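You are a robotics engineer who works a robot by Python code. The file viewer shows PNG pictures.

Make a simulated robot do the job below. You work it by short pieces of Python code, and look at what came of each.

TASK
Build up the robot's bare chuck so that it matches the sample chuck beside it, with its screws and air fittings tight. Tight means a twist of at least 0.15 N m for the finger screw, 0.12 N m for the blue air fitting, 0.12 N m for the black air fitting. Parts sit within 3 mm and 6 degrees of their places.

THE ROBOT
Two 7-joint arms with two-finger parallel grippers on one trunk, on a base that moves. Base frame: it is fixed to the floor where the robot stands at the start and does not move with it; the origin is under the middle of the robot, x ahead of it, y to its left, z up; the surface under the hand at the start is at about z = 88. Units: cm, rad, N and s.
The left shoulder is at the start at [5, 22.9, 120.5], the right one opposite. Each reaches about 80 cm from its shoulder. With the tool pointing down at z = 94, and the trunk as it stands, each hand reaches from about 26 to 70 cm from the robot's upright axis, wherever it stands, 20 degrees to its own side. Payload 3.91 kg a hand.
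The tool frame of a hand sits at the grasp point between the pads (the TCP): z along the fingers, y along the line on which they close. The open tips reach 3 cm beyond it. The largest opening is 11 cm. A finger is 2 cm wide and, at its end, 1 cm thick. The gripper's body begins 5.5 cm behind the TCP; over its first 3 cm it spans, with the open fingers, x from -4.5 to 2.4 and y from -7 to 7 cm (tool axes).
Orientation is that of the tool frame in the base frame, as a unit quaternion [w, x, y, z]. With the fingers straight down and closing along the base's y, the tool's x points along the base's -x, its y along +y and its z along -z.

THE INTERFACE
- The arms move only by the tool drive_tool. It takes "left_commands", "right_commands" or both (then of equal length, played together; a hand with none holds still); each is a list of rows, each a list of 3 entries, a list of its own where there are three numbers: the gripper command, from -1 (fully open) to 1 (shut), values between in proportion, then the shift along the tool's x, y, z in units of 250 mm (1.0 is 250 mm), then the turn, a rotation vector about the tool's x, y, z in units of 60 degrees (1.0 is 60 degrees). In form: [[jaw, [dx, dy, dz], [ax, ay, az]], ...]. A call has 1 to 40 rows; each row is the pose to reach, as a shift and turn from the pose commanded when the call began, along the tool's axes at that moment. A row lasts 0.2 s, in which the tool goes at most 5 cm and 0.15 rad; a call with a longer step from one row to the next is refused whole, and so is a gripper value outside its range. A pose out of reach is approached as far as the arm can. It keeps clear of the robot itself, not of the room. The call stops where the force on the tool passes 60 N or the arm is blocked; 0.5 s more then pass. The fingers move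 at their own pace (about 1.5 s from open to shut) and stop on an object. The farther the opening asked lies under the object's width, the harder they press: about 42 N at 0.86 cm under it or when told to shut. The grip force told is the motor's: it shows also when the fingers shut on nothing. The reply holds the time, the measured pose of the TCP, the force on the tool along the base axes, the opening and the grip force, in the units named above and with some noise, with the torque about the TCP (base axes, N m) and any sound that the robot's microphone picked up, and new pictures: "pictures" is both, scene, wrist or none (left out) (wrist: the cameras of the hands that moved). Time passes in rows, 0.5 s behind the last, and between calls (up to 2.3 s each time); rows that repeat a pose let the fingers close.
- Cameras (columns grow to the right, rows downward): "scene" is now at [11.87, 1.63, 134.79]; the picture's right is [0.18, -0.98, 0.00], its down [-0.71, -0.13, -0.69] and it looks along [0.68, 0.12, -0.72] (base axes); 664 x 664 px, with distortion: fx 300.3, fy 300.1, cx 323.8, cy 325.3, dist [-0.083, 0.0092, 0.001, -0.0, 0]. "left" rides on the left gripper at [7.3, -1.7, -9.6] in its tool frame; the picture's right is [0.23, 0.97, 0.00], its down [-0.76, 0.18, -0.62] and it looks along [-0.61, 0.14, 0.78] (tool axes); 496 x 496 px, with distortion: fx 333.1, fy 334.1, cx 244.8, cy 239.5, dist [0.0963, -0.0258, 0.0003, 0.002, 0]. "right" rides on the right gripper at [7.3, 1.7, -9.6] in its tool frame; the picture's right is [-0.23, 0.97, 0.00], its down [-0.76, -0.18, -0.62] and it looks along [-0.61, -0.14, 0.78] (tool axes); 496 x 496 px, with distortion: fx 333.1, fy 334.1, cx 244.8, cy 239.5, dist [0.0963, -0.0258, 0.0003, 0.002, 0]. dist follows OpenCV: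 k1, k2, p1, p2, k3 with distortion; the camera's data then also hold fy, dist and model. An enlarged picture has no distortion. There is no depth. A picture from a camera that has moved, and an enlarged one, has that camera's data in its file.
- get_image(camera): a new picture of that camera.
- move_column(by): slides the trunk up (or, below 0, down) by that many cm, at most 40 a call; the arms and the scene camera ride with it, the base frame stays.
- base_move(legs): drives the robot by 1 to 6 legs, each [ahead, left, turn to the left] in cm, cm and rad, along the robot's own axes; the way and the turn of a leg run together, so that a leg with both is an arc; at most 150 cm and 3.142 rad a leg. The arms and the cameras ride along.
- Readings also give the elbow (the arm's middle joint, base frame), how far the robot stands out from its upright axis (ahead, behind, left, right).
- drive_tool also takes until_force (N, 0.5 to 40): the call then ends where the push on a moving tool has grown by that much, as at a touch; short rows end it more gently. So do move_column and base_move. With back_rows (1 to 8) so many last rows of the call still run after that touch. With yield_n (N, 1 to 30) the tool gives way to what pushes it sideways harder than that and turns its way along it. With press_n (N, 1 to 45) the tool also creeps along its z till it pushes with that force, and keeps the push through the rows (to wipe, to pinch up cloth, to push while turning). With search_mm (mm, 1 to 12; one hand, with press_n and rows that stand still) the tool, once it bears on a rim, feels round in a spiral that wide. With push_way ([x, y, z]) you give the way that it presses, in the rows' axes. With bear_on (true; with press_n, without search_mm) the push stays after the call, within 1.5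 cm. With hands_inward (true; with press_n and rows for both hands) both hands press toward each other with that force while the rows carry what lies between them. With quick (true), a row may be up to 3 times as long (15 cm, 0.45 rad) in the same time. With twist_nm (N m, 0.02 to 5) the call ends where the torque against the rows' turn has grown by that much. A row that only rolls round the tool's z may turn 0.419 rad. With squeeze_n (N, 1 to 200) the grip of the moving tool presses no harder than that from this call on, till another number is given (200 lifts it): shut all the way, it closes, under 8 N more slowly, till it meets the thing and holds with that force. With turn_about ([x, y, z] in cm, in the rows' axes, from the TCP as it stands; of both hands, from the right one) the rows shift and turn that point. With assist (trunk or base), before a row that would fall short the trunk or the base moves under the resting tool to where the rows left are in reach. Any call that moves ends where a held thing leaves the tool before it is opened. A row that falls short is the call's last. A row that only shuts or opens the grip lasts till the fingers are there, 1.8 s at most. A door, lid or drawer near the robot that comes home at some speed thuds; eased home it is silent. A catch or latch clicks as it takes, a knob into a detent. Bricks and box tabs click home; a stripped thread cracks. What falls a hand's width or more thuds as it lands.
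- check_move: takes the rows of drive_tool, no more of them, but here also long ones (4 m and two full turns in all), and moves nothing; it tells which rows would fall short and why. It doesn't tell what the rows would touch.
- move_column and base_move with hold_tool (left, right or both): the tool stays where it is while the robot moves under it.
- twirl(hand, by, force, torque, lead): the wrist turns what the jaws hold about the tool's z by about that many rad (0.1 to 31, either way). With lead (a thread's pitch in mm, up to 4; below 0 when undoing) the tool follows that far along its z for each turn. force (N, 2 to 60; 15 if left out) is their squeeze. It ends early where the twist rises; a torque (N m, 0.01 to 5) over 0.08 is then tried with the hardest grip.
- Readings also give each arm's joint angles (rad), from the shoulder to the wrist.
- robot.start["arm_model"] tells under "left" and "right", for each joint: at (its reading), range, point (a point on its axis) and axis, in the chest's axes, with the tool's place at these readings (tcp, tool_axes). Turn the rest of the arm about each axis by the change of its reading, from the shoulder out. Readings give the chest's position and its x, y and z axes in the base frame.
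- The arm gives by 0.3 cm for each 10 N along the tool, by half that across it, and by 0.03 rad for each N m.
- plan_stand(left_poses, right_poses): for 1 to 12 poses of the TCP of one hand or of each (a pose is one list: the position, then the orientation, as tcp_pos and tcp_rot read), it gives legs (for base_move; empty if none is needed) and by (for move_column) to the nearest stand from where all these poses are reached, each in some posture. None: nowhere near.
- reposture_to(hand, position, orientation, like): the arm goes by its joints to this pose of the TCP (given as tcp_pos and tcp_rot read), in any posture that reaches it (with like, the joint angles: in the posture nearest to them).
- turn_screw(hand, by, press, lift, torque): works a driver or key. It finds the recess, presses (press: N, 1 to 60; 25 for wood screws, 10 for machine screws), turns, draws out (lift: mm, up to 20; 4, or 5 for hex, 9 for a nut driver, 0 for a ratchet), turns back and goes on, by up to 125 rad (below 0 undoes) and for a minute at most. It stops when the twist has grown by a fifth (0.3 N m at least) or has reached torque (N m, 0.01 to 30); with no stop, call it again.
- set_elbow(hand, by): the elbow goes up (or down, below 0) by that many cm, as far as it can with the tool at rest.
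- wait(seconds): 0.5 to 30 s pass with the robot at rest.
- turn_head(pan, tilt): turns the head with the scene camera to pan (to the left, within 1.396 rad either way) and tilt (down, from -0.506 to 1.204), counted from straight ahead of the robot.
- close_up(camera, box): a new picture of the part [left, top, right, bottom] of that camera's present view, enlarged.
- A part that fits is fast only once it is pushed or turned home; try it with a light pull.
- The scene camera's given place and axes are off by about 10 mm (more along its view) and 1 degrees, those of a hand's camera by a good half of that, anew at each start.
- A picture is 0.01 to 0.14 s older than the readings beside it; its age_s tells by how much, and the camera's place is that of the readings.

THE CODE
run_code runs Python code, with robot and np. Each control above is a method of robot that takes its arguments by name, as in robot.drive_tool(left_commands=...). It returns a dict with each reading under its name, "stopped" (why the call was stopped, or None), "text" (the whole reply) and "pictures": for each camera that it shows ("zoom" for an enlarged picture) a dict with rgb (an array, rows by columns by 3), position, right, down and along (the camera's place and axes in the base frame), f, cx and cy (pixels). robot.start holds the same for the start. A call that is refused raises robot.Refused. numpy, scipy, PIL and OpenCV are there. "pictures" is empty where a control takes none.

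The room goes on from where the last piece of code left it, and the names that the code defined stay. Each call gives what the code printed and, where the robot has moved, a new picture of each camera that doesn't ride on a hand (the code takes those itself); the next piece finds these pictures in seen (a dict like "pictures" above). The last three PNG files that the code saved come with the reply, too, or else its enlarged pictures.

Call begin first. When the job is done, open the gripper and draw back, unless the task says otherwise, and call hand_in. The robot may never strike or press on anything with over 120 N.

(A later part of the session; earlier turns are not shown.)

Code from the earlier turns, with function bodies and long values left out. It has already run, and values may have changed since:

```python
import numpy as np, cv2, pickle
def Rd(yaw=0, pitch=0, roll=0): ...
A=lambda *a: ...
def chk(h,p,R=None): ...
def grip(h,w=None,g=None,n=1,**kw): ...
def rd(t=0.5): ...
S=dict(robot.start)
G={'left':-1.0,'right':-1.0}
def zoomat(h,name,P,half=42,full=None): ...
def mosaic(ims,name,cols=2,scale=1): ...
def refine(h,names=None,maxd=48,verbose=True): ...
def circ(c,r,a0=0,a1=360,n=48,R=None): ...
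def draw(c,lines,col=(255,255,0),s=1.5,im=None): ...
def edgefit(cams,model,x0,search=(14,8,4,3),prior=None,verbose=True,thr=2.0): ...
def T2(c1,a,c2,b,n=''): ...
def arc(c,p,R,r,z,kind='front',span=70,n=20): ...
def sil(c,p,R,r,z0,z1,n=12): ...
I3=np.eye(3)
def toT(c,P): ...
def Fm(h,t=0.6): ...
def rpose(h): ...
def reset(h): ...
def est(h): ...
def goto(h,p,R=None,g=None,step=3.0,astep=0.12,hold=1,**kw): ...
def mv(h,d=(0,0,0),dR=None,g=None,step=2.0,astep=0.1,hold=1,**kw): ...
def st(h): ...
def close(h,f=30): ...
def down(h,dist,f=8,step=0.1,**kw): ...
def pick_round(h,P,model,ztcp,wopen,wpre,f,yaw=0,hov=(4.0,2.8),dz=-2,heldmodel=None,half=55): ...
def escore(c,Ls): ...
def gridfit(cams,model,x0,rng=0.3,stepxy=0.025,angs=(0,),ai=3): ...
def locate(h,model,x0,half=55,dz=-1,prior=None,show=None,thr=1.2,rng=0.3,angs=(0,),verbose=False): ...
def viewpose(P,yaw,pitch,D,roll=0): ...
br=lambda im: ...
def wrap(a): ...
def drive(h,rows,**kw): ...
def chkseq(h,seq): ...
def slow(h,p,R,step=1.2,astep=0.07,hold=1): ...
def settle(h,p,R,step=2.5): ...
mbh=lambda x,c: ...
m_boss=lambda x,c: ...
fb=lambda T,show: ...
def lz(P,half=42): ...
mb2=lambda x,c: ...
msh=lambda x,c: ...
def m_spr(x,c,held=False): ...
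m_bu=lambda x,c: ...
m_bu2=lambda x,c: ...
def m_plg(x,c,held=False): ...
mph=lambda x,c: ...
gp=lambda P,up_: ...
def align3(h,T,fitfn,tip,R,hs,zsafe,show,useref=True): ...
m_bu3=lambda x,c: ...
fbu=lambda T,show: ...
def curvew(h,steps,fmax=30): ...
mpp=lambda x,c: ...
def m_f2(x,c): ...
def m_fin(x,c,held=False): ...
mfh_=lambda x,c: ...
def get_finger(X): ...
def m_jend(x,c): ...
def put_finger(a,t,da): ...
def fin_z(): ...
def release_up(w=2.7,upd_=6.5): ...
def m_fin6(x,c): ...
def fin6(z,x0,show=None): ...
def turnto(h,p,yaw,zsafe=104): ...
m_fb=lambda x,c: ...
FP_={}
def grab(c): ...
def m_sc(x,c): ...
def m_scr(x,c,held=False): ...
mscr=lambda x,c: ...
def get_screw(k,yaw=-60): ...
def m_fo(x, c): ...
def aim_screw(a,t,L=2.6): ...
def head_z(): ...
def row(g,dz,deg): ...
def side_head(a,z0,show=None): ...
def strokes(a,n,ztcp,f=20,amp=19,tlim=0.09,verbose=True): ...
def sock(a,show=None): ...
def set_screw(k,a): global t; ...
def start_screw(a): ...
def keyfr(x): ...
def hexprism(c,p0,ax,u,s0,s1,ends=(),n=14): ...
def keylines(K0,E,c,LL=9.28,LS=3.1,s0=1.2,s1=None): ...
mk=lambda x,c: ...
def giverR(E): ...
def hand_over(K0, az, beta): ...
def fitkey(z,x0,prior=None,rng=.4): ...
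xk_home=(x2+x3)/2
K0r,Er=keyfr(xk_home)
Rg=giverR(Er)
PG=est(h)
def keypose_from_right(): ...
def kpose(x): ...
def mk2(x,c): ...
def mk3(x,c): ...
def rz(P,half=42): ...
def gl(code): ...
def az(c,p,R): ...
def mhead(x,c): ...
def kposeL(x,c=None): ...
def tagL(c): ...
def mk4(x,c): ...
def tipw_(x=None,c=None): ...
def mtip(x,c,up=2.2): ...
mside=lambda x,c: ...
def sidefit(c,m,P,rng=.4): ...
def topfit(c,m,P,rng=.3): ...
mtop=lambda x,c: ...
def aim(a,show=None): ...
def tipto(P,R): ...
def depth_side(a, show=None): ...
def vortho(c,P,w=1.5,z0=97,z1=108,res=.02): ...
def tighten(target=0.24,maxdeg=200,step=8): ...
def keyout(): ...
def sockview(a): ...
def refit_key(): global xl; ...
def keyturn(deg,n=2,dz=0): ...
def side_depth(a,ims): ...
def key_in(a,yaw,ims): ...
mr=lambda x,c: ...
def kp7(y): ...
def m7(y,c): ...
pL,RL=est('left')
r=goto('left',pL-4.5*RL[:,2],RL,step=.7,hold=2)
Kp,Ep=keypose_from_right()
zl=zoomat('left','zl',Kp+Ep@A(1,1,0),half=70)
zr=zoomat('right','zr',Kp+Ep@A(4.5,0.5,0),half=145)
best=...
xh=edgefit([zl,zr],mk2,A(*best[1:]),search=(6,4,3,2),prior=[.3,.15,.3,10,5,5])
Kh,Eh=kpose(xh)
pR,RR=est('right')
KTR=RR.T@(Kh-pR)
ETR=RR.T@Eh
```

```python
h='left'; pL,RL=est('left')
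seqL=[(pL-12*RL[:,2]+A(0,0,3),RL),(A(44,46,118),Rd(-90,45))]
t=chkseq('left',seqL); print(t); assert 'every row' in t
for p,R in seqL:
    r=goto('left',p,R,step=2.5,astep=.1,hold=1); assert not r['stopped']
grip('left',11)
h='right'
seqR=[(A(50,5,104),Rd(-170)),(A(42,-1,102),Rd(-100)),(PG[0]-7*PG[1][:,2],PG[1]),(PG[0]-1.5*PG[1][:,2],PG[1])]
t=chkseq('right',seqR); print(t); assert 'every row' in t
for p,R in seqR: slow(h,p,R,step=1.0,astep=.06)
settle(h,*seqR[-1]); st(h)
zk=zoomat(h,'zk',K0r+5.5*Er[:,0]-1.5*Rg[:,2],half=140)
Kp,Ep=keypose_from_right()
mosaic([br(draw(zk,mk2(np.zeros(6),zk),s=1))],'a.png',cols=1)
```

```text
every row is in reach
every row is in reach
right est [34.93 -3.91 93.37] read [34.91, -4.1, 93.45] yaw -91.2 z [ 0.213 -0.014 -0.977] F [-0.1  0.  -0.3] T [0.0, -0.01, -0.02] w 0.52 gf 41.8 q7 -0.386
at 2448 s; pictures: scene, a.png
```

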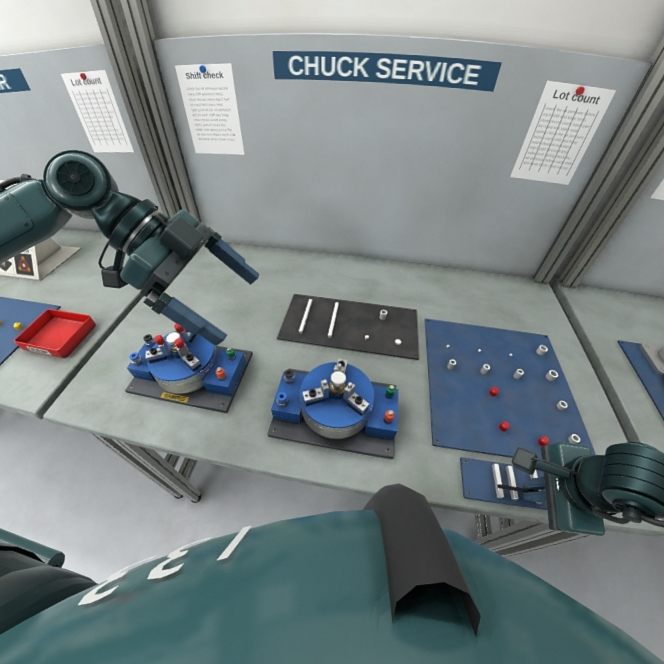

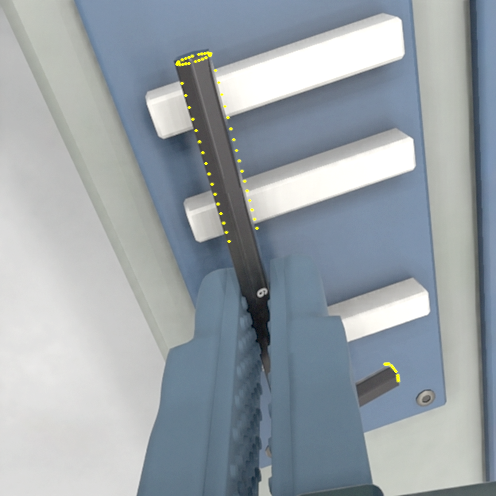

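```python
r=goto(h,PG[0]+A(0,0,-.05),PG[1],step=.15,hold=2,until_force=3); st(h); print(Fm(h,.6))
zk=zoomat(h,'zk',K0r+5.5*Er[:,0],half=140); ims=[br(draw(zk,mk(xk_home,zk),s=1))]
assert est(h)[0][2]<PG[0][2]+.35
grip(h,1.3); mv(h,-.3*PG[1][:,2],step=.15,hold=1); grip(h,1.8); mv(h,-4.2*PG[1][:,2],step=.7,hold=2); grip(h,6)
zk=zoomat(h,'zk',K0r+4.5*Er[:,0],half=125); xf=fitkey(zk,xk_home); print((xf-xk_home).round(2)); ims.append(br(draw(zk,mk(xk_home,zk),s=1))); mosaic(ims,'a.png')
```

```text
right est [35.21 -3.93 91.86] read [35.11, -4.05, 91.84] yaw -91.2 z [ 0.214 -0.014 -0.977] F [ 1.2 -0.2  0.5] T [0.04, -0.01, 0.04] w 0.52 gf 42.0 q7 -0.377
[-0.29 -0.49  0.14]
fit [ 35.6    -7.512  89.818  88.308  -0.3   -17.737   9.238   3.236] n 111 med 0.48 inl 0.87
[-0.07  0.03 -0.   -0.29  0.   -0.   -0.    0.  ]
at 2456 s; pictures: scene, a.png
```

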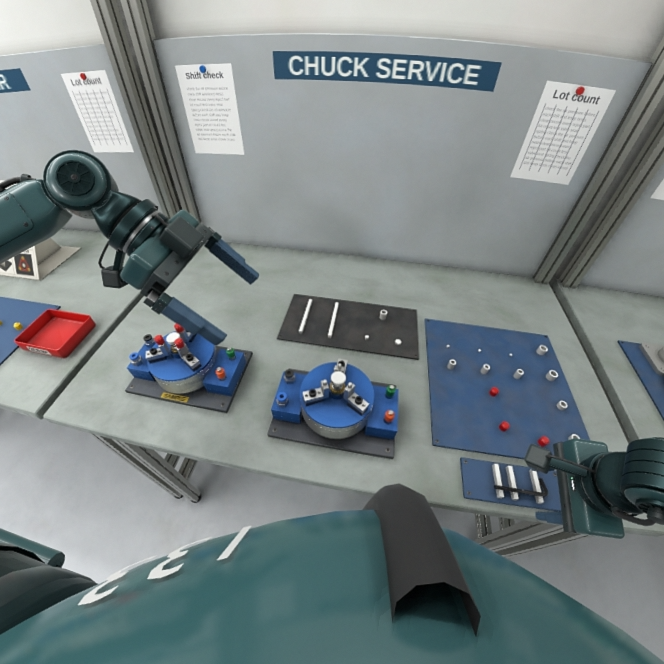

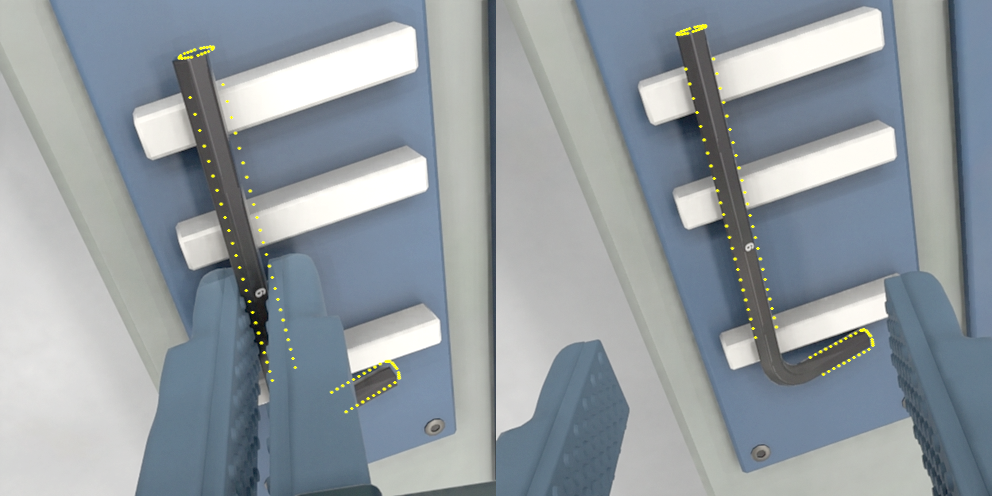

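```python
h='right'; mv(h,(1,0,4),step=1.5,hold=0); grip(h,9)
CAP=[A(55.4,-2.1,90),A(47.8,-2.7,90),A(45.7,-9.7,90)]
turnto(h,A(47,-4,100),0,zsafe=100)
views=[]
for yw,pit in ((0,0),(-90,25),(-180,0)):
    p,R=viewpose(A(48.5,-4,89.5),yw,pit,8)
    turnto(h,A(p[0],p[1],100),yw,zsafe=100); t=chk(h,p,R); assert 'every row' in t,t
    settle(h,p,R); views.append([zoomat(h,'zc',P-A(0,0,.5),half=42) for P in CAP])
mosaic([c['rgb'] for v in views for c in v],'a.png',cols=3,scale=.7)
```

```text
at 2475 s; pictures: scene, a.png
```

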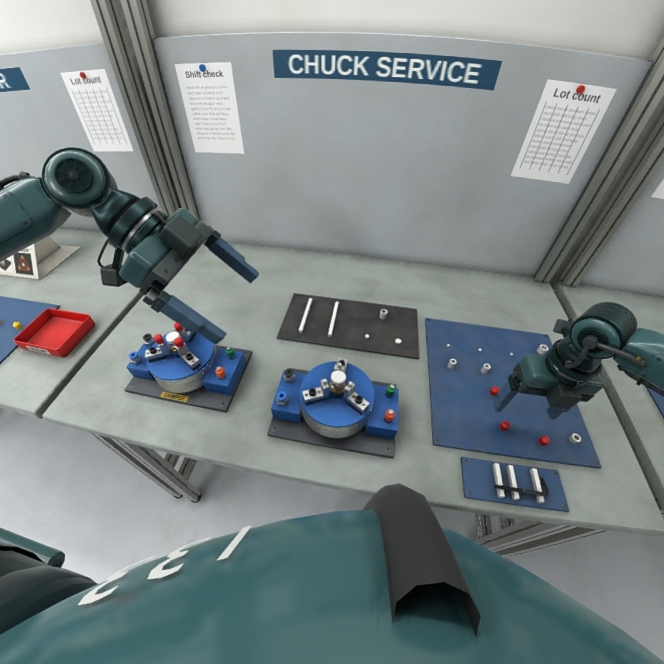

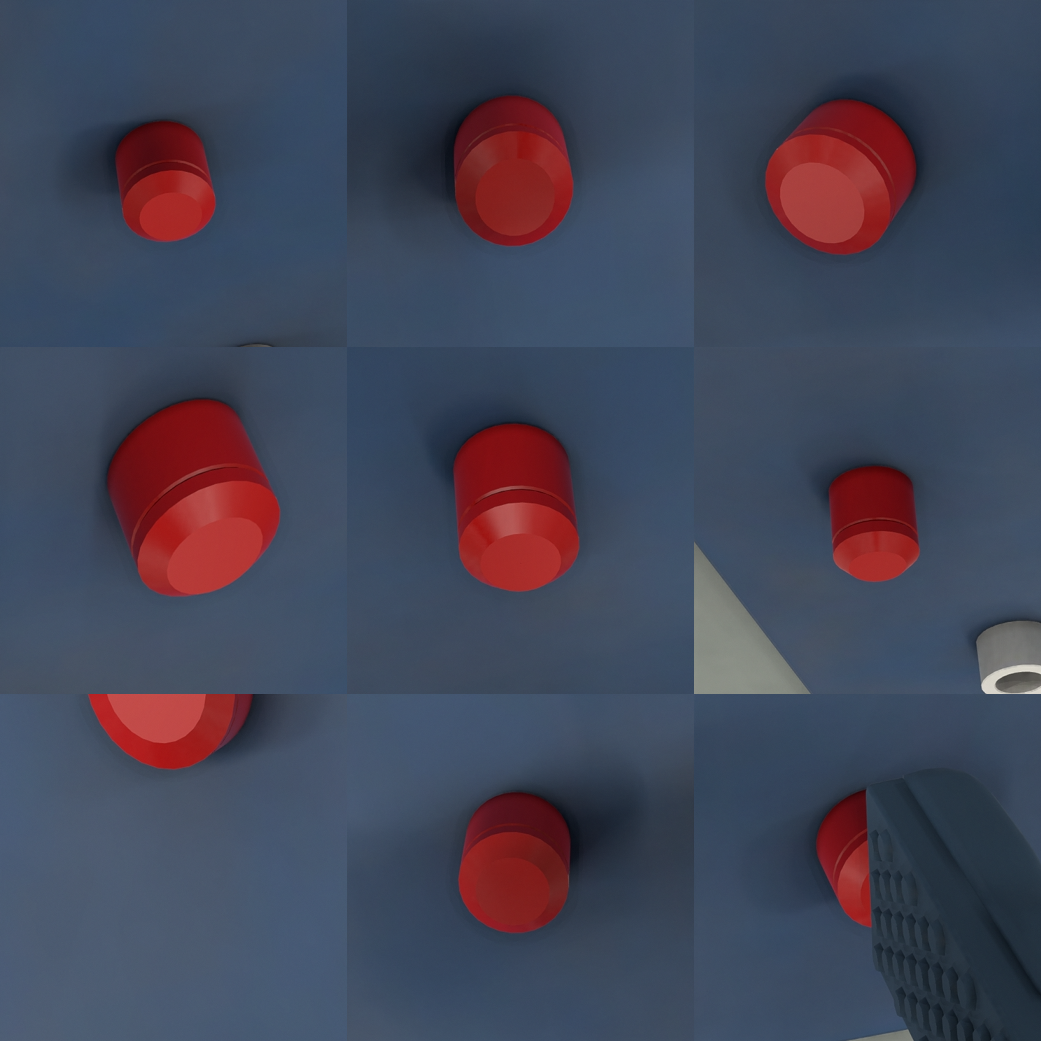

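```python
def m_cap(x,c,sh,held=False):
    p=A(*x[:3]); rt,Rb,hc,H=sh
    L=[arc(c,p,I3,rt,0,'full'),arc(c,p,I3,Rb,-hc,'front',45 if held else 70),arc(c,p,I3,Rb,-H,'front',40 if held else 70),arc(c,p,I3,Rb,-hc,'back',40 if held else 70)]
    return L if held else L+sil(c,p,I3,Rb,-H+.05,-hc-.05,8)
def redc(c):
    im=c['rgb'].astype(int); m=(im[...,0]-im[...,2]>35); v,u=np.nonzero(m); return u.mean(),v.mean()
sh0=A(.52,.8,.26,1.65); ims=[]; shs=[]
for i in range(3):
    cs=[views[0][i],views[1][i]]+([views[2][i]] if i==1 else [])
    P=T2(cs[0],redc(cs[0]),cs[1],redc(cs[1]))+A(0,0,.8)
    x=edgefit(cs,lambda x,c:m_cap(x,c,x[3:]),np.r_[P,sh0],search=(14,8,4,3)); CAP[i]=x[:3]; shs.append(x[3:])
    ims+=[draw(c,m_cap(x,c,x[3:]),s=1) for c in cs[:2]]
mosaic(ims,'a.png',cols=3,scale=.7)
```

```text
[55.749 -2.276 89.108] [[0.6, -3.8], [4.9, 2.7]]
fit [55.703 -2.285 90.005  0.513  0.769  0.257  1.611] n 186 med 0.5 inl 0.66
 [47.783 -2.77  89.262] [[2.2, -7.4], [7.0, 3.0]]
fit [47.735 -2.718 90.193  0.506  0.758  0.255  1.59 ] n 188 med 0.43 inl 0.69
 [ 45.727 -10.091  89.326] [[0.3, -1.9], [1.2, 0.5]]
fit [ 45.746 -10.075  90.233   0.501   0.752   0.251   1.593] n 210 med 0.49 inl 0.75
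at 2475 s; pictures: a.png
```

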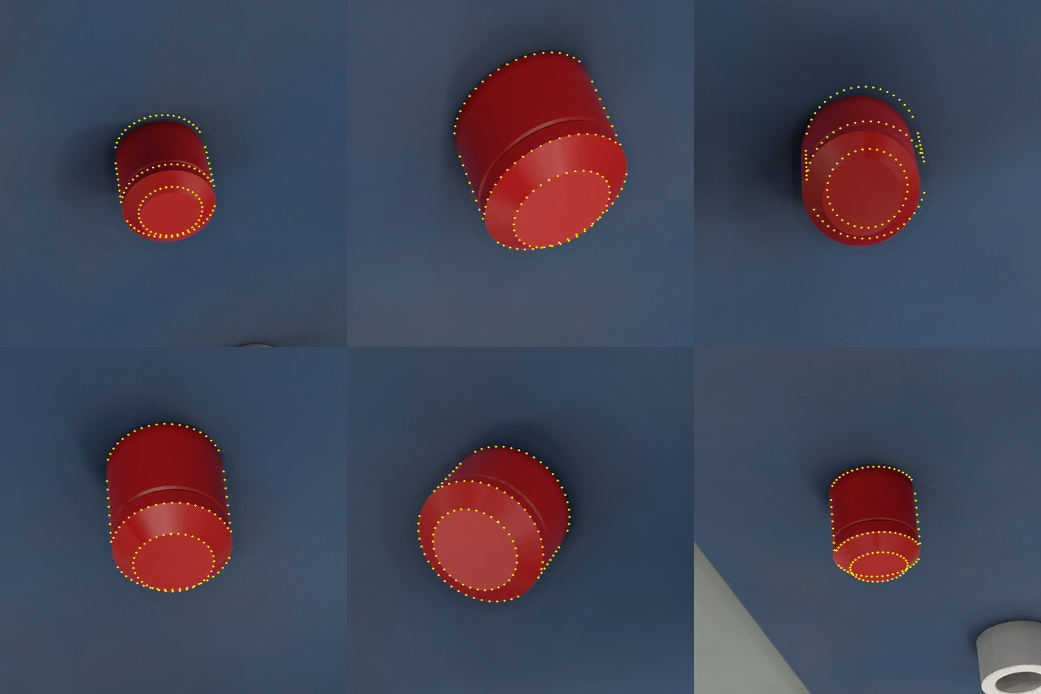

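```python
SHC=A(.5,.75,.25,1.6)
mcap=lambda x,c:m_cap(x,c,SHC); mcaph=lambda x,c:m_cap(x,c,SHC,True)
for P in CAP: P[2]=90.2
VL2=(A(41,51,109.5),Rd(-76,50)); t=chk('left',*VL2); print(t); assert 'every row' in t
r=goto('left',*VL2,step=2,hold=2); st('left')
h='right'; turnto(h,A(48,10,107),-90,zsafe=107); turnto(h,A(46.2,30.3,107),0,zsafe=107)
vs=[]
for yw,pit in ((0,0),(-120,0)):
    turnto(h,A(46.2,30.3,107),yw,zsafe=107); settle(h,A(46.2,30.3,106),Rd(yw)); n=refine(h); vs.append(zoomat(h,'zp',A(46.16,30.33,100),half=70))
PIN={a:A(FP_[a][0]-2.16*np.cos(np.radians(a)),FP_[a][1]-2.16*np.sin(np.radians(a)),100.4) for a in (0,120,240)}
def m_pin(x,c,sh=(.25,.35,.12,1.0)):
    p=A(*x[:3]); return [arc(c,p,I3,sh[0],0,'full'),arc(c,p,I3,sh[1],-sh[2],'back',80),arc(c,p,I3,sh[1],-sh[3],'front',70)]+sil(c,p,I3,sh[1],-sh[3]+.05,-sh[2]-.03,8)
mosaic([draw(c,sum([m_pin(P,c) for P in PIN.values()],[])+[circ(A(46.16,30.33,100.1),1.5)],s=.8) for c in vs],'a.png',scale=1.4)
```

```text
every row is in reach
left est [ 40.91  51.01 109.58] read [40.98, 50.96, 109.67] yaw -76.1 z [ 0.185 -0.744 -0.642] F [ 0.9  0.1 -0.2] T [0.0, 0.01, -0.01] w 11.01 gf 0.2 q7 -1.133
refine right ['b2', 'c2', 'b3', 'b4'] shift [ 0.014 -0.018 -0.058] res 0.01
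refine right ['b1', 'b2', 't1', 'k1', 'b3'] shift [-0.07 -0.05 -0.15] res 0.026
at 2492 s; pictures: scene, a.png
```

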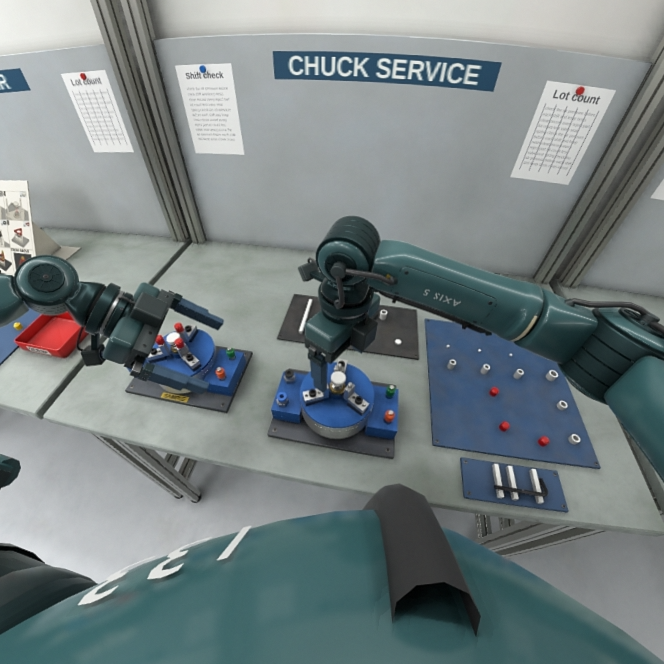

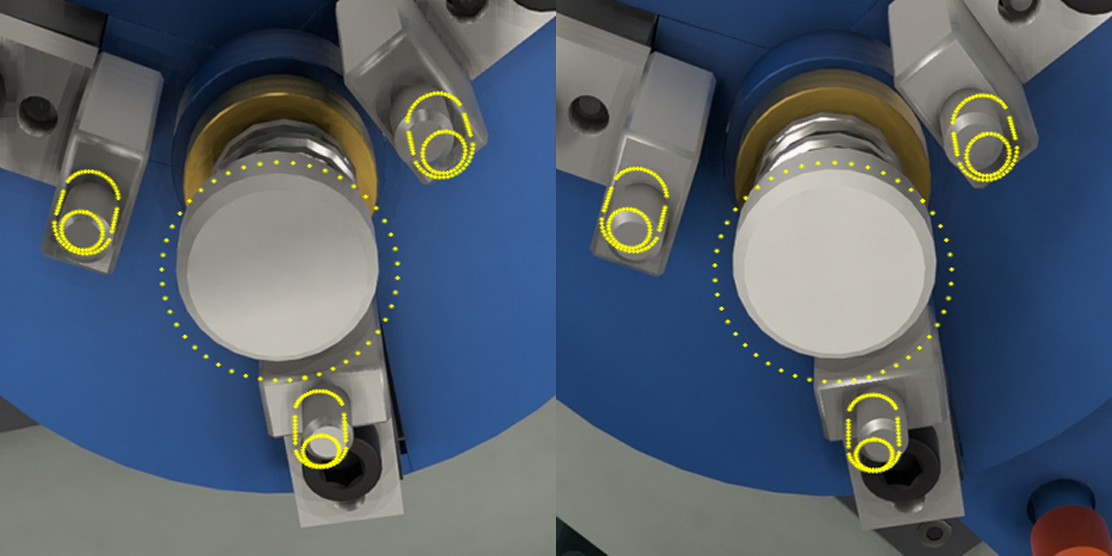

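```python
ims=[]; zz=[]
PINS={}
cs=[zoomat(h,'zp',PIN[a],half=42) for a in PIN]
for a in PIN:
    x=gridfit(vs,lambda x,c:m_pin(x,c,(.22,.35,.14,1.0)),PIN[a],rng=.3)[0]
    x=edgefit(vs,lambda x,c:m_pin(x,c,x[3:]),np.r_[x,.22,.35,.14,1.0],search=(3,2),prior=[1,1,.2,.05,.02,.05,.1]); PINS[a]=x
    print(a,'r %.2f'%np.hypot(x[0]-46.16,x[1]-30.33))
SHP=np.mean([x[3:] for x in PINS.values()],0); zp=np.mean([x[2] for x in PINS.values()])
mpin=lambda x,c:m_pin(x,c,SHP)
for a,c in zip(PIN,cs): PIN[a]=A(*PINS[a][:2],zp); ims.append(br(draw(c,mpin(PIN[a],c),s=.8)))
mosaic(ims,'b.png',cols=3,scale=.7)
grip(h,3.0); turnto(h,A(CAP[0][0],CAP[0][1],105),-60,zsafe=106)
t,ims=pick_round(h,CAP[0],mcap,91.95,3.0,2.0,200,yaw=-60,hov=(4.6,3.4),dz=-.6,heldmodel=mcaph,half=45)
mv(h,(0,0,1.5),step=.4,hold=2); st(h)
p,R=est(h); x,z=locate(h,mcaph,p+R@t,half=45,dz=-.6,prior=[1,1,.003],show=ims); tcap=toT(z,x); print(tcap.round(3))
mosaic(ims,'a.png',cols=4,scale=.6)
```

```text
fit [ 48.575  30.456 100.35    0.254   0.35    0.128   0.98 ] n 164 med 0.32 inl 0.89
0 r 2.42
fit [ 44.797  32.454 100.365   0.248   0.354   0.12    0.962] n 142 med 0.33 inl 0.85
120 r 2.52
fit [ 45.02   28.118 100.335   0.25    0.349   0.151   0.919] n 168 med 0.4 inl 0.91
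240 r 2.49
part at [55.625 -2.078 90.21 ] spread [0.002 0.004 0.053]
in tool [ 0.068 -0.008  1.614]
right est [55.63 -2.1  91.93] read [55.62, -2.27, 91.76] yaw -60.0 z [ 0.  0. -1.] F [-0.3 -0.7 -0.3] T [0.0, -0.02, -0.01] w 1.34 gf 41.9 q7 -1.471
right est [55.62 -2.1  93.45] read [55.68, -2.38, 93.29] yaw -60.0 z [ 0.     0.001 -1.   ] F [ 0.7 -0.3 -0.2] T [-0.02, 0.04, 0.01] w 1.34 gf 42.3 q7 -1.461
[ 0.036 -0.011  1.614]
at 2504 s; pictures: scene, b.png, a.png
```

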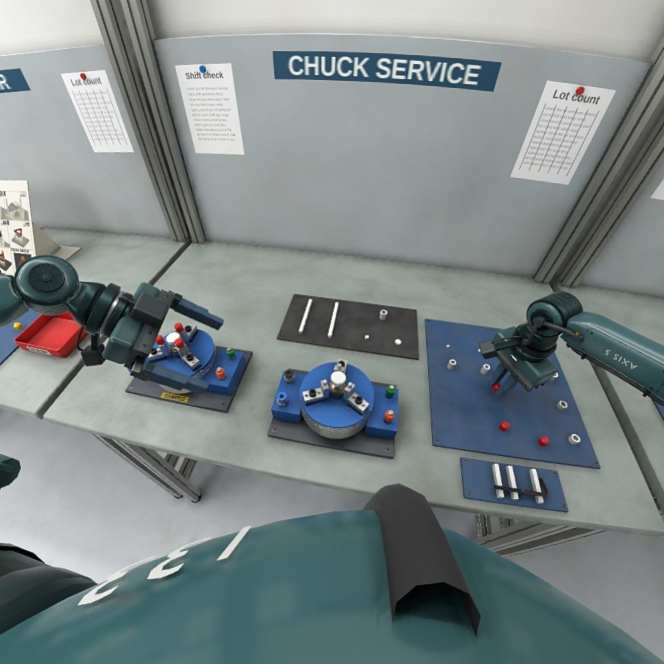

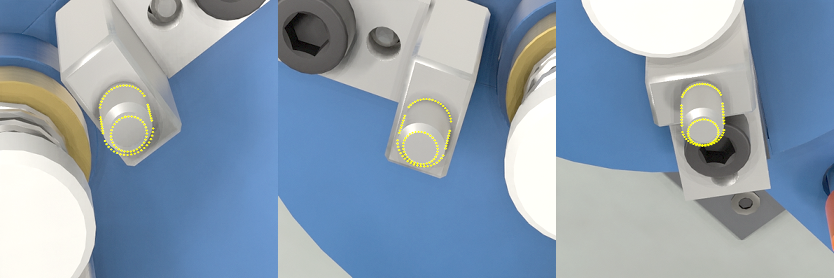

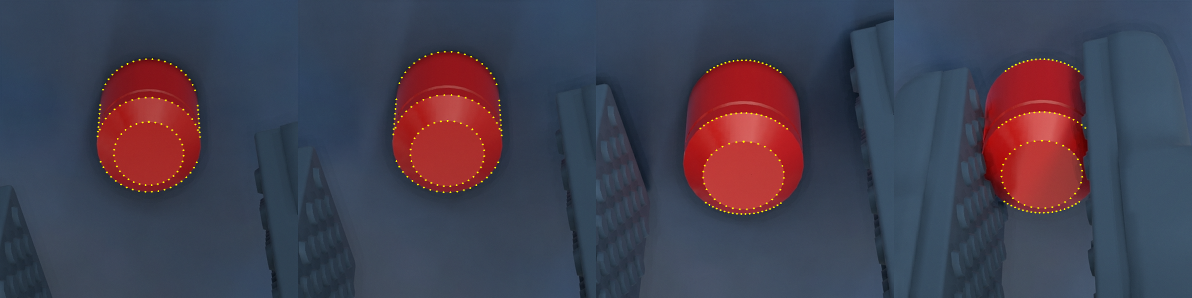

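```python
mpinh=lambda x,c:[arc(c,A(*x[:3]),I3,SHP[0],0,'front',110),arc(c,A(*x[:3]),I3,SHP[1],-SHP[2],'front',70),arc(c,A(*x[:3]),I3,SHP[1],-SHP[3],'front',70)]+sil(c,A(*x[:3]),I3,SHP[1],-SHP[3]+.05,-SHP[2]-.03,8)
mcaps=lambda x,c:[arc(c,A(*x[:3]),I3,.75,0,'front',70)]+sil(c,A(*x[:3]),I3,.75,.03,.3,6)
def cap_inhand(show=None):
    global tcap
    p,R=est(h); x,z=locate(h,mcaph,p+R@tcap,half=45,dz=-.6,prior=[1,1,.003],show=show); tcap=toT(z,x); print('cap in tool',tcap.round(3),'score %.2f'%z['score'])
def cap_align(a,ims):
    R=Rd(a+180); turnto(h,A(PIN[a][0],PIN[a][1],106),wrap(a+180),zsafe=106); cap_inhand(ims); tip=tcap+A(0,0,1.6)
    def fit(T,show): return locate(h,mpinh,T,half=45,dz=0,prior=[1,1,.003],show=show,rng=.25)
    Tm=align3(h,PIN[a],fit,tip,R,(2.4,1.7),106,ims)
    settle(h,Tm+A(0,0,.5)-R@tip,R); return Tm,tip
def cap_side(a,show=None):
    p,R=est(h); B=p+R@(tcap+A(0,0,1.6)); zl=zoomat('left','zl',PIN[a]+A(0,0,.3),half=42)
    Pp,u=sidefit(zl,mpinh,PIN[a]); Bb,_=sidefit(zl,mcaps,B); print('side: pin z %.2f gap %.2f lateral %.3f'%(Pp[2],Bb[2]-Pp[2],(Pp-Bb)@u),'u',u.round(2))
    if show is not None: show.append(br(draw(zl,mpinh(Pp,zl)+mcaps(Bb,zl),s=.6))[::-1,::-1])
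    return (Pp-Bb)@u,Bb[2]-Pp[2],u
ims=[]; Tm,tip=cap_align(120,ims); cap_side(120,ims)
mosaic([cv2.resize(np.ascontiguousarray(i),(450,450)) for i in ims],'a.png')
```

```text
cap in tool [ 0.038 -0.01   1.614] score 0.78
marks 4 seen [-0.035 -0.043 -0.   ] in arm frame [-0.008  0.014  0.062] score 0.79
marks 3 seen [ 0.018 -0.054  0.   ] in arm frame [ 0.009 -0.007 -0.021] score 0.79
side: pin z 100.24 gap 0.49 lateral 0.045 u [-0.96 -0.28  0.  ]
at 2515 s; pictures: scene, a.png
```

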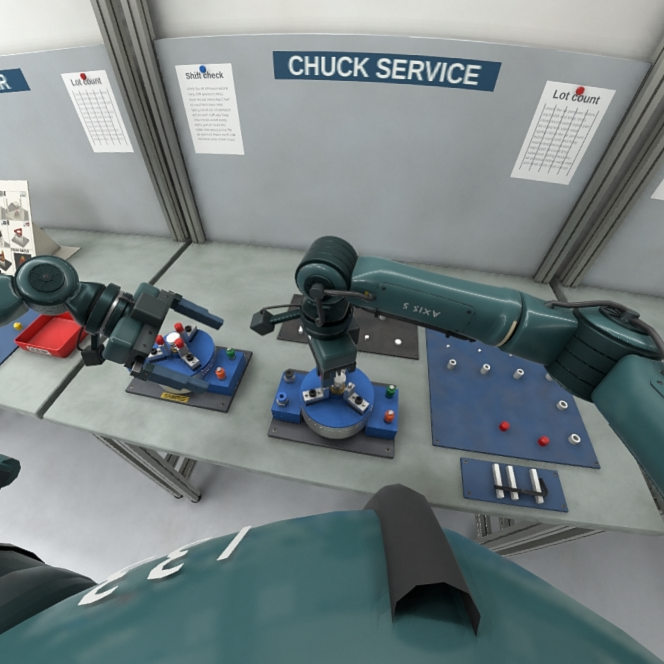

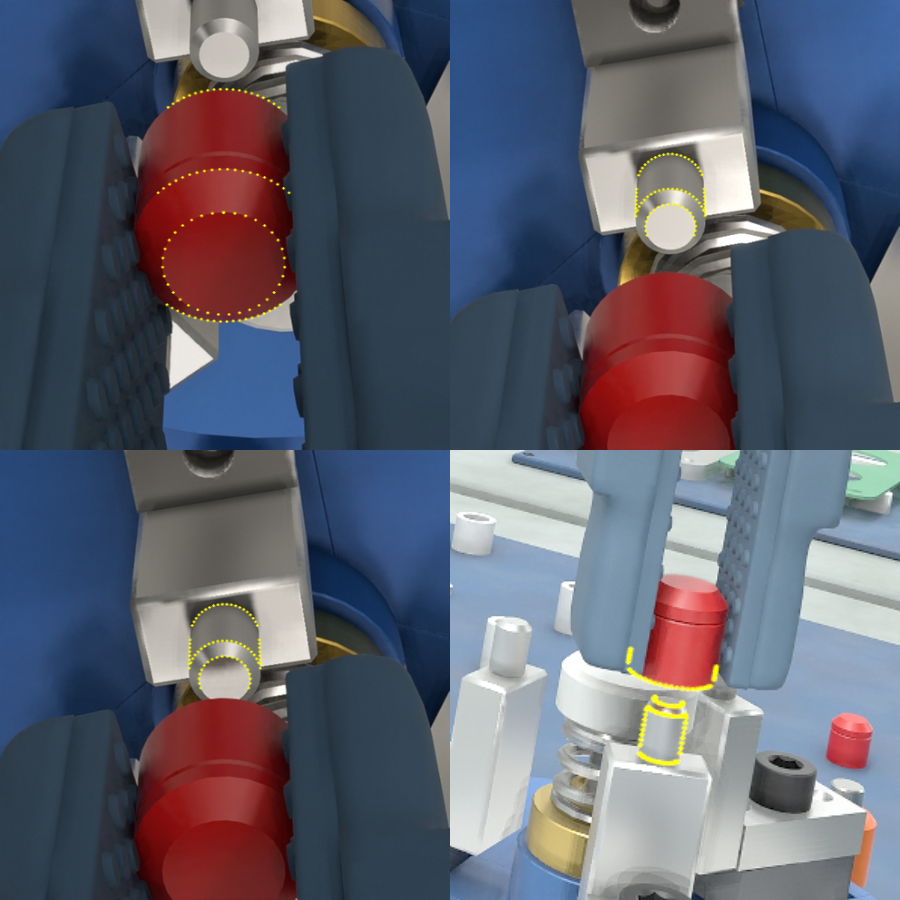

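```python
def capbot(): 
    p,R=rpose(h); return (p+R@(tcap+A(0,0,1.6)))
down(h,1.45,f=4,step=.08); print('cap bottom z %.2f'%capbot()[2])
ims=[lz(PIN[120])]
mosaic(ims,'a.png',cols=1)
```

```text
>> stopped in row 17 (right hand): the force on the tool changed by as much as was asked; the commanded pose now lies on the row's line, as far along as the tool got
down: went 0.60 z 103.52 xy [44.85 32.39] F [-0.4  0.2 -1.4] T [-0.03, -0.03, -0.04] w 1.34
cap bottom z 100.31
at 2520 s; pictures: scene, a.png
```

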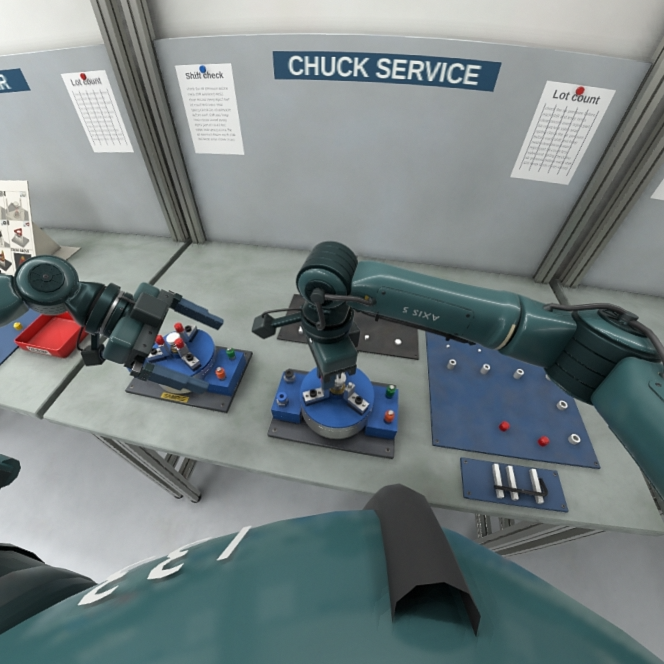

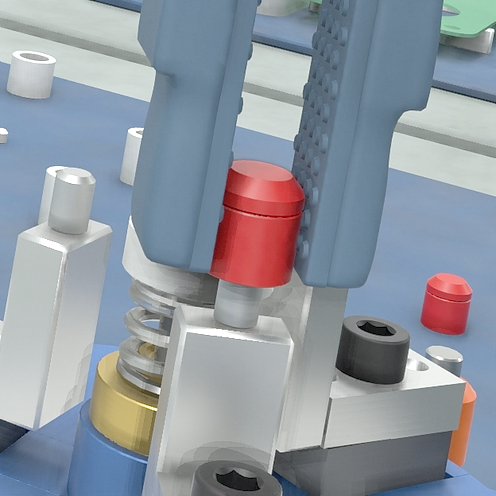

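```python
curvew(h,[-.1]*14,fmax=16); st(h); print('cap bottom z %.2f'%capbot()[2])
mosaic([lz(PIN[120])],'a.png',cols=1)
```

```text
>> heard: snap
103.36:1.6 103.32:2.5 103.37:3.2 103.18:3.9 103.21:5.0 103.17:5.9 103.10:6.0 102.97:7.6 102.80:6.6 102.77:6.2 102.64:6.4 102.64:7.2 102.59:9.0 102.58:10.9
right est [ 44.89  32.38 101.82] read [44.83, 32.28, 102.62] yaw -59.9 z [ 0.002  0.002 -1.   ] F [ 2.7 -0.1 10.2] T [0.01, -0.04, 0.01] w 1.34 gf 41.9 q7 -0.632
cap bottom z 99.37
at 2534 s; pictures: scene, a.png
```

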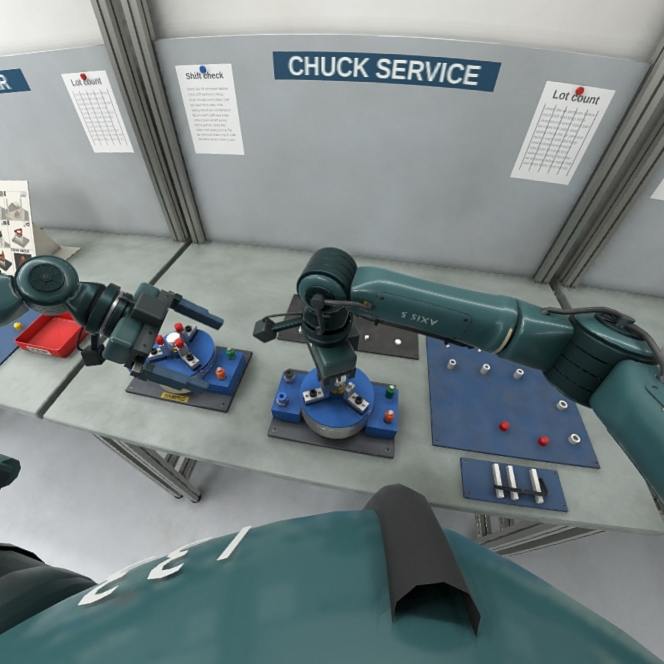

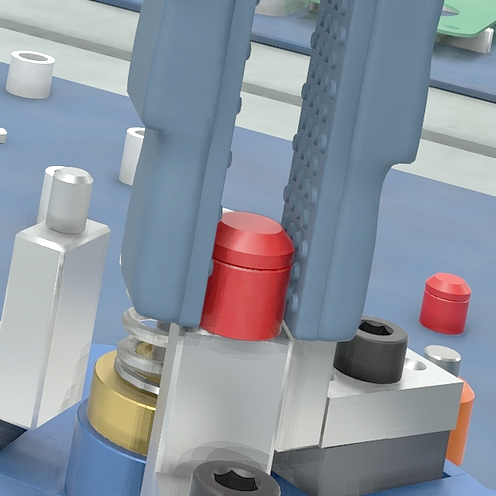

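```python
def finish_cap():
    curvew(h,[-.08]*3,fmax=13)
    out=[]
    for i in range(16):
        drive(h,[[G[h],[0,0,-.08/25],[0,0,0]]]*2,nofuse=True); F=Fm(h,.5); out.append('%.2f:%.1f'%(rpose(h)[0][2],F[2]))
        if F[2]<-1.8: break
    print('pull',' '.join(out))
    curvew(h,[-.15]*8,fmax=8)
    for i in range(6):
        drive(h,[[G[h],[0,0,-.12/25],[0,0,0]]]*2,nofuse=True)
        if Fm(h,.5)[2]<3: break
    grip(h,2.3); reset(h); mv(h,(0,0,3.5),step=.8,hold=2); st(h)
finish_cap()
x,z=locate(h,mcap,PIN[120]+A(0,0,.68),half=45,dz=-.6,prior=[1,1,.003]); print(x)
mosaic([lz(PIN[120]),br(z['rgb'])],'a.png')
```

```text
102.58:13.3
pull 102.58:13.0 102.58:10.8 102.58:8.7 102.62:6.9 102.63:5.0 102.63:5.3 102.63:2.9 102.63:0.3 102.57:-2.5
102.56:-0.6 102.55:4.5 102.55:6.7 102.55:10.2
right est [ 44.87  32.49 105.94] read [44.81, 32.35, 106.02] yaw -59.9 z [-0.005 -0.    -1.   ] F [0.2 0.2 0.1] T [-0.03, 0.01, 0.04] w 2.37 gf 0.0 q7 -0.618
[ 44.86833337  32.39432269 100.93674311]
at 2554 s; pictures: scene, a.png
```

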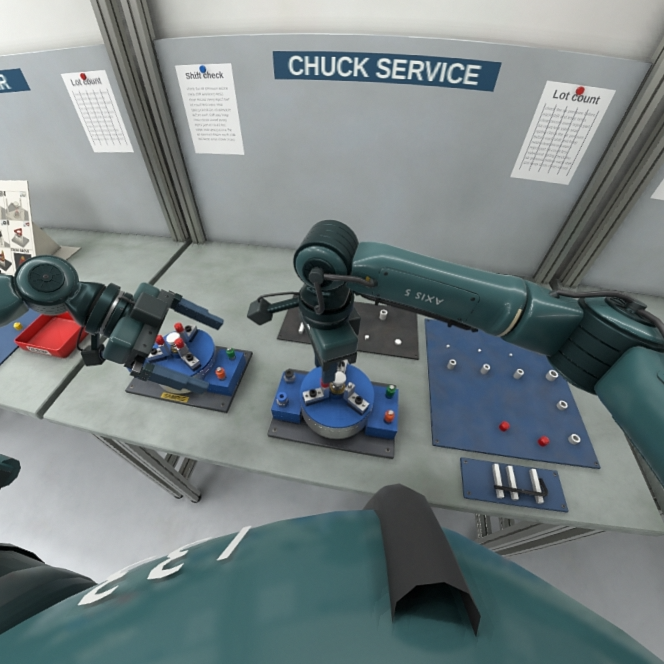

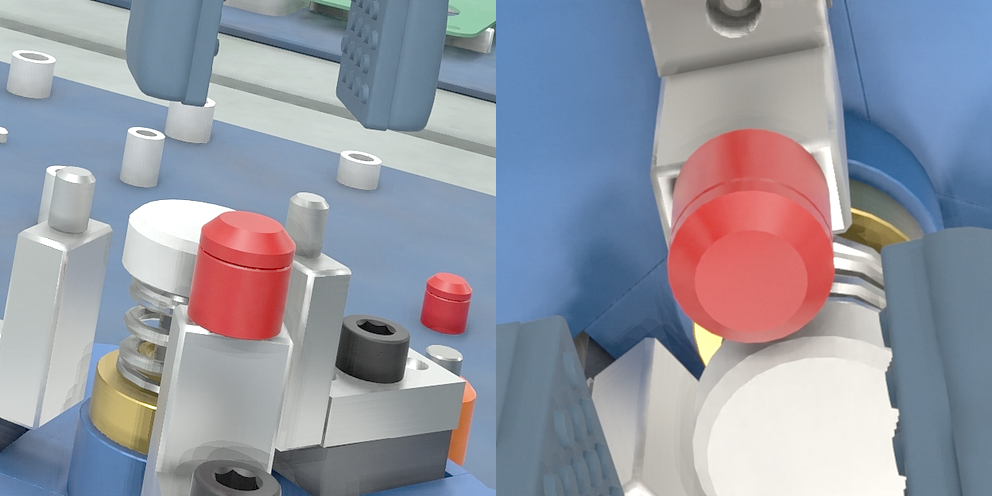

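```python
def get_cap(i,yaw):
    global tcap
    grip(h,3.0); turnto(h,A(CAP[i][0],CAP[i][1],106),yaw,zsafe=106.5)
    t,ims=pick_round(h,CAP[i],mcap,91.95,3.0,2.0,200,yaw=yaw,hov=(4.6,3.4),dz=-.6,heldmodel=mcaph,half=45)
    assert 1.2<S[h+'_grip_width']<1.55 and S[h+'_grip_force']>35
    mv(h,(0,0,1.5),step=.4,hold=2); tcap=t; cap_inhand()
get_cap(1,-180)
ims=[]; Tm,tip=cap_align(0,ims); cap_side(0,ims)
mosaic([cv2.resize(np.ascontiguousarray(i),(450,450)) for i in ims],'a.png')
```

```text
part at [47.788 -2.601 90.199] spread [0.201 0.048 0.001]
in tool [-0.147 -0.012  1.862]
in tool [-0.02   0.084  1.863]
right est [47.71 -2.58 91.97] read [47.79, -2.64, 91.95] yaw -180.0 z [ 0. -0. -1.] F [ 0.   0.3 -1.2] T [0.01, -0.05, 0.01] w 1.39 gf 42.0 q7 0.764
cap in tool [-0.056 -0.019  1.862] score 0.76
cap in tool [-0.053 -0.02   1.862] score 0.74
marks 2 seen [-0.067  0.007 -0.   ] in arm frame [-0.137  0.108  0.024] score 0.57
marks 2 seen [-0.047  0.045 -0.   ] in arm frame [-0.104  0.121  0.004] score 0.65
side: pin z 100.25 gap 0.59 lateral -0.039 u [-0.93 -0.36  0.  ]
at 2582 s; pictures: scene, a.png
```

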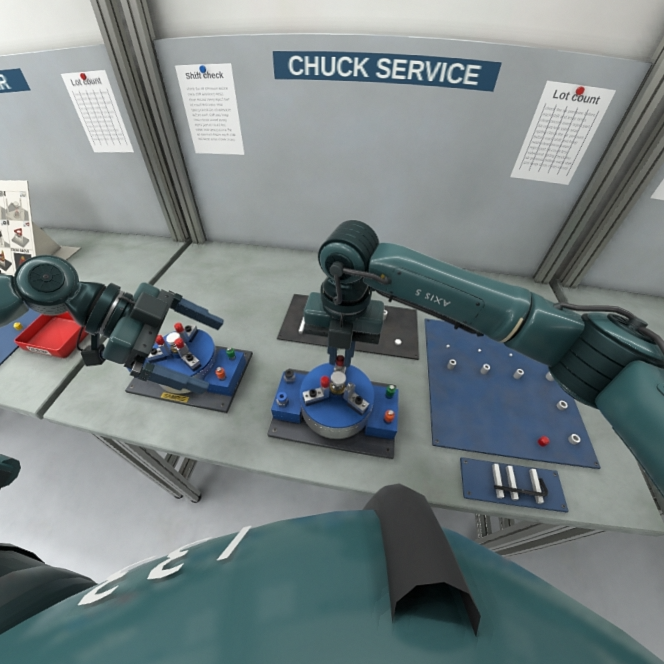

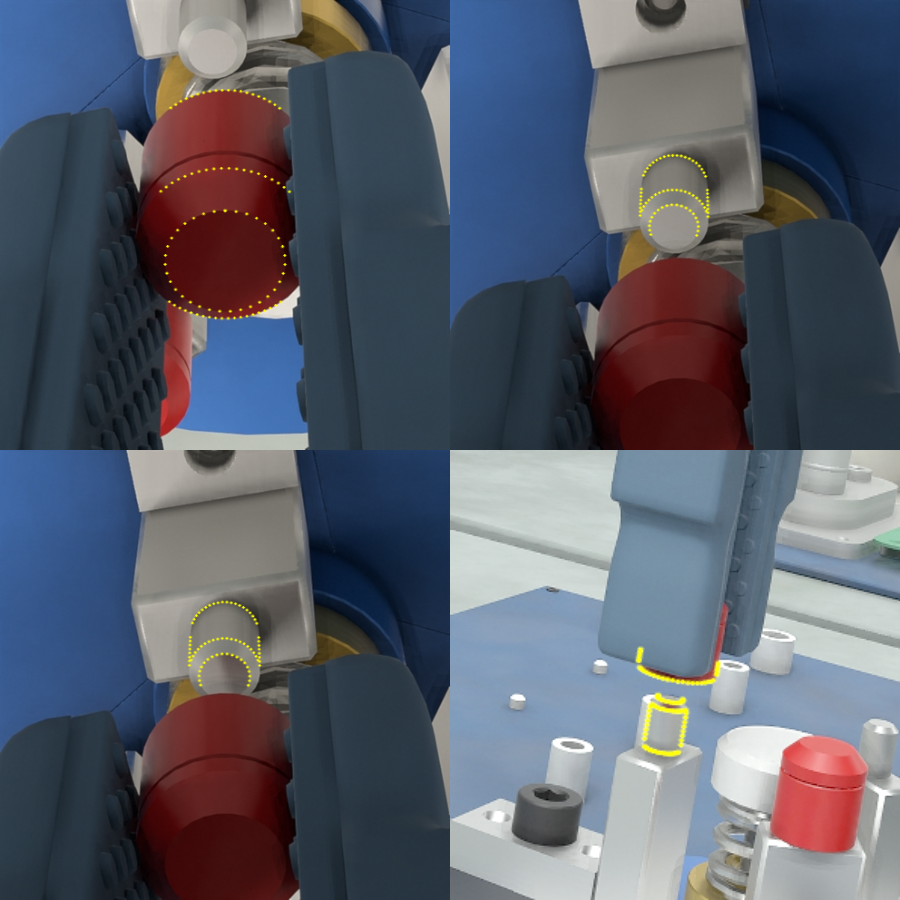

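```python
down(h,1.5,f=4,step=.08); print('cap bottom z %.2f'%capbot()[2])
curvew(h,[-.1]*16,fmax=10.5); st(h); print('cap bottom z %.2f'%capbot()[2])
mosaic([lz(PIN[0]),br(zoomat(h,'z',PIN[0],half=50)['rgb'])],'a.png')
```

```text
>> stopped in row 15 (right hand): the force on the tool changed by as much as was asked; the commanded pose now lies on the row's line, as far along as the tool got
down: went 0.64 z 103.72 xy [48.61 30.47] F [ 0.2 -0.4 -1.3] T [-0.02, -0.01, 0.0] w 1.39
cap bottom z 100.26
  >> heard: snap
103.69:2.2 103.53:3.2 103.53:3.0 103.28:3.9 103.26:4.0 103.38:4.7 103.34:5.6 103.18:7.6 102.95:6.0 102.96:5.6 102.79:6.0 102.79:6.7 102.78:7.9 102.78:10.7
right est [ 48.65  30.58 101.98] read [48.62, 30.49, 102.81] yaw 180.0 z [-0.001  0.002 -1.   ] F [-0.5 -1.1 10.2] T [-0.04, 0.04, -0.01] w 1.39 gf 42.1 q7 1.325
cap bottom z 99.32
at 2600 s; pictures: scene, a.png
```

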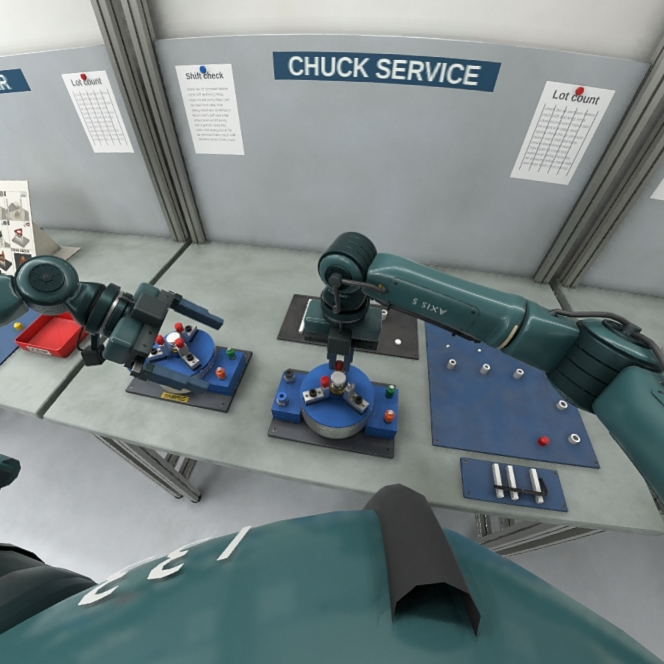

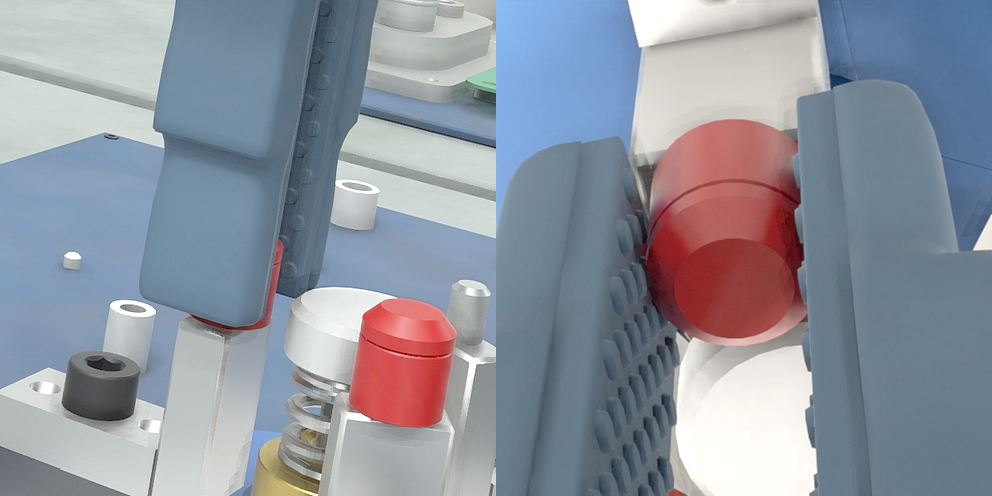

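```python
finish_cap(); i0=lz(PIN[0])
get_cap(2,-20)
ims=[]; Tm,tip=cap_align(240,ims); cap_side(240,ims)
mosaic([cv2.resize(np.ascontiguousarray(i),(400,400)) for i in [i0]+ims],'a.png',cols=3)
```

```text
102.76:12.2 102.74:14.1
pull 102.74:12.5 102.74:12.1 102.74:9.8 102.74:10.6 102.74:8.1 102.85:6.0 102.85:4.4 102.85:2.8 102.85:2.8 102.86:-0.1 102.72:-2.3
102.71:-0.5 102.70:4.0 102.79:6.3 102.80:10.2
right est [ 48.68  30.61 106.22] read [48.81, 30.52, 106.19] yaw 180.0 z [ 0.002  0.    -1.   ] F [ 0.2 -0.3  1. ] T [0.03, 0.02, 0.0] w 2.27 gf 0.1 q7 1.34
part at [45.841 -9.87  90.152] spread [0.008 0.003 0.094]
in tool [-0.041 -0.052  1.798]
right est [45.83 -9.85 91.95] read [45.8, -9.99, 91.92] yaw -20.0 z [-0.001  0.    -1.   ] F [0.1 0.6 0.6] T [0.02, 0.0, -0.03] w 1.35 gf 41.8 q7 -2.161
cap in tool [-0.06  -0.02   1.798] score 0.78
cap in tool [-0.062 -0.021  1.798] score 0.72
marks 4 seen [ 0.02   0.058 -0.   ] in arm frame [0.062 0.109 0.012] score 0.79
marks 3 seen [ 0.054  0.007 -0.   ] in arm frame [0.105 0.03  0.077] score 0.77
side: pin z 100.23 gap 0.53 lateral -0.066 u [-0.97 -0.25  0.  ]
at 2649 s; pictures: scene, a.png
```

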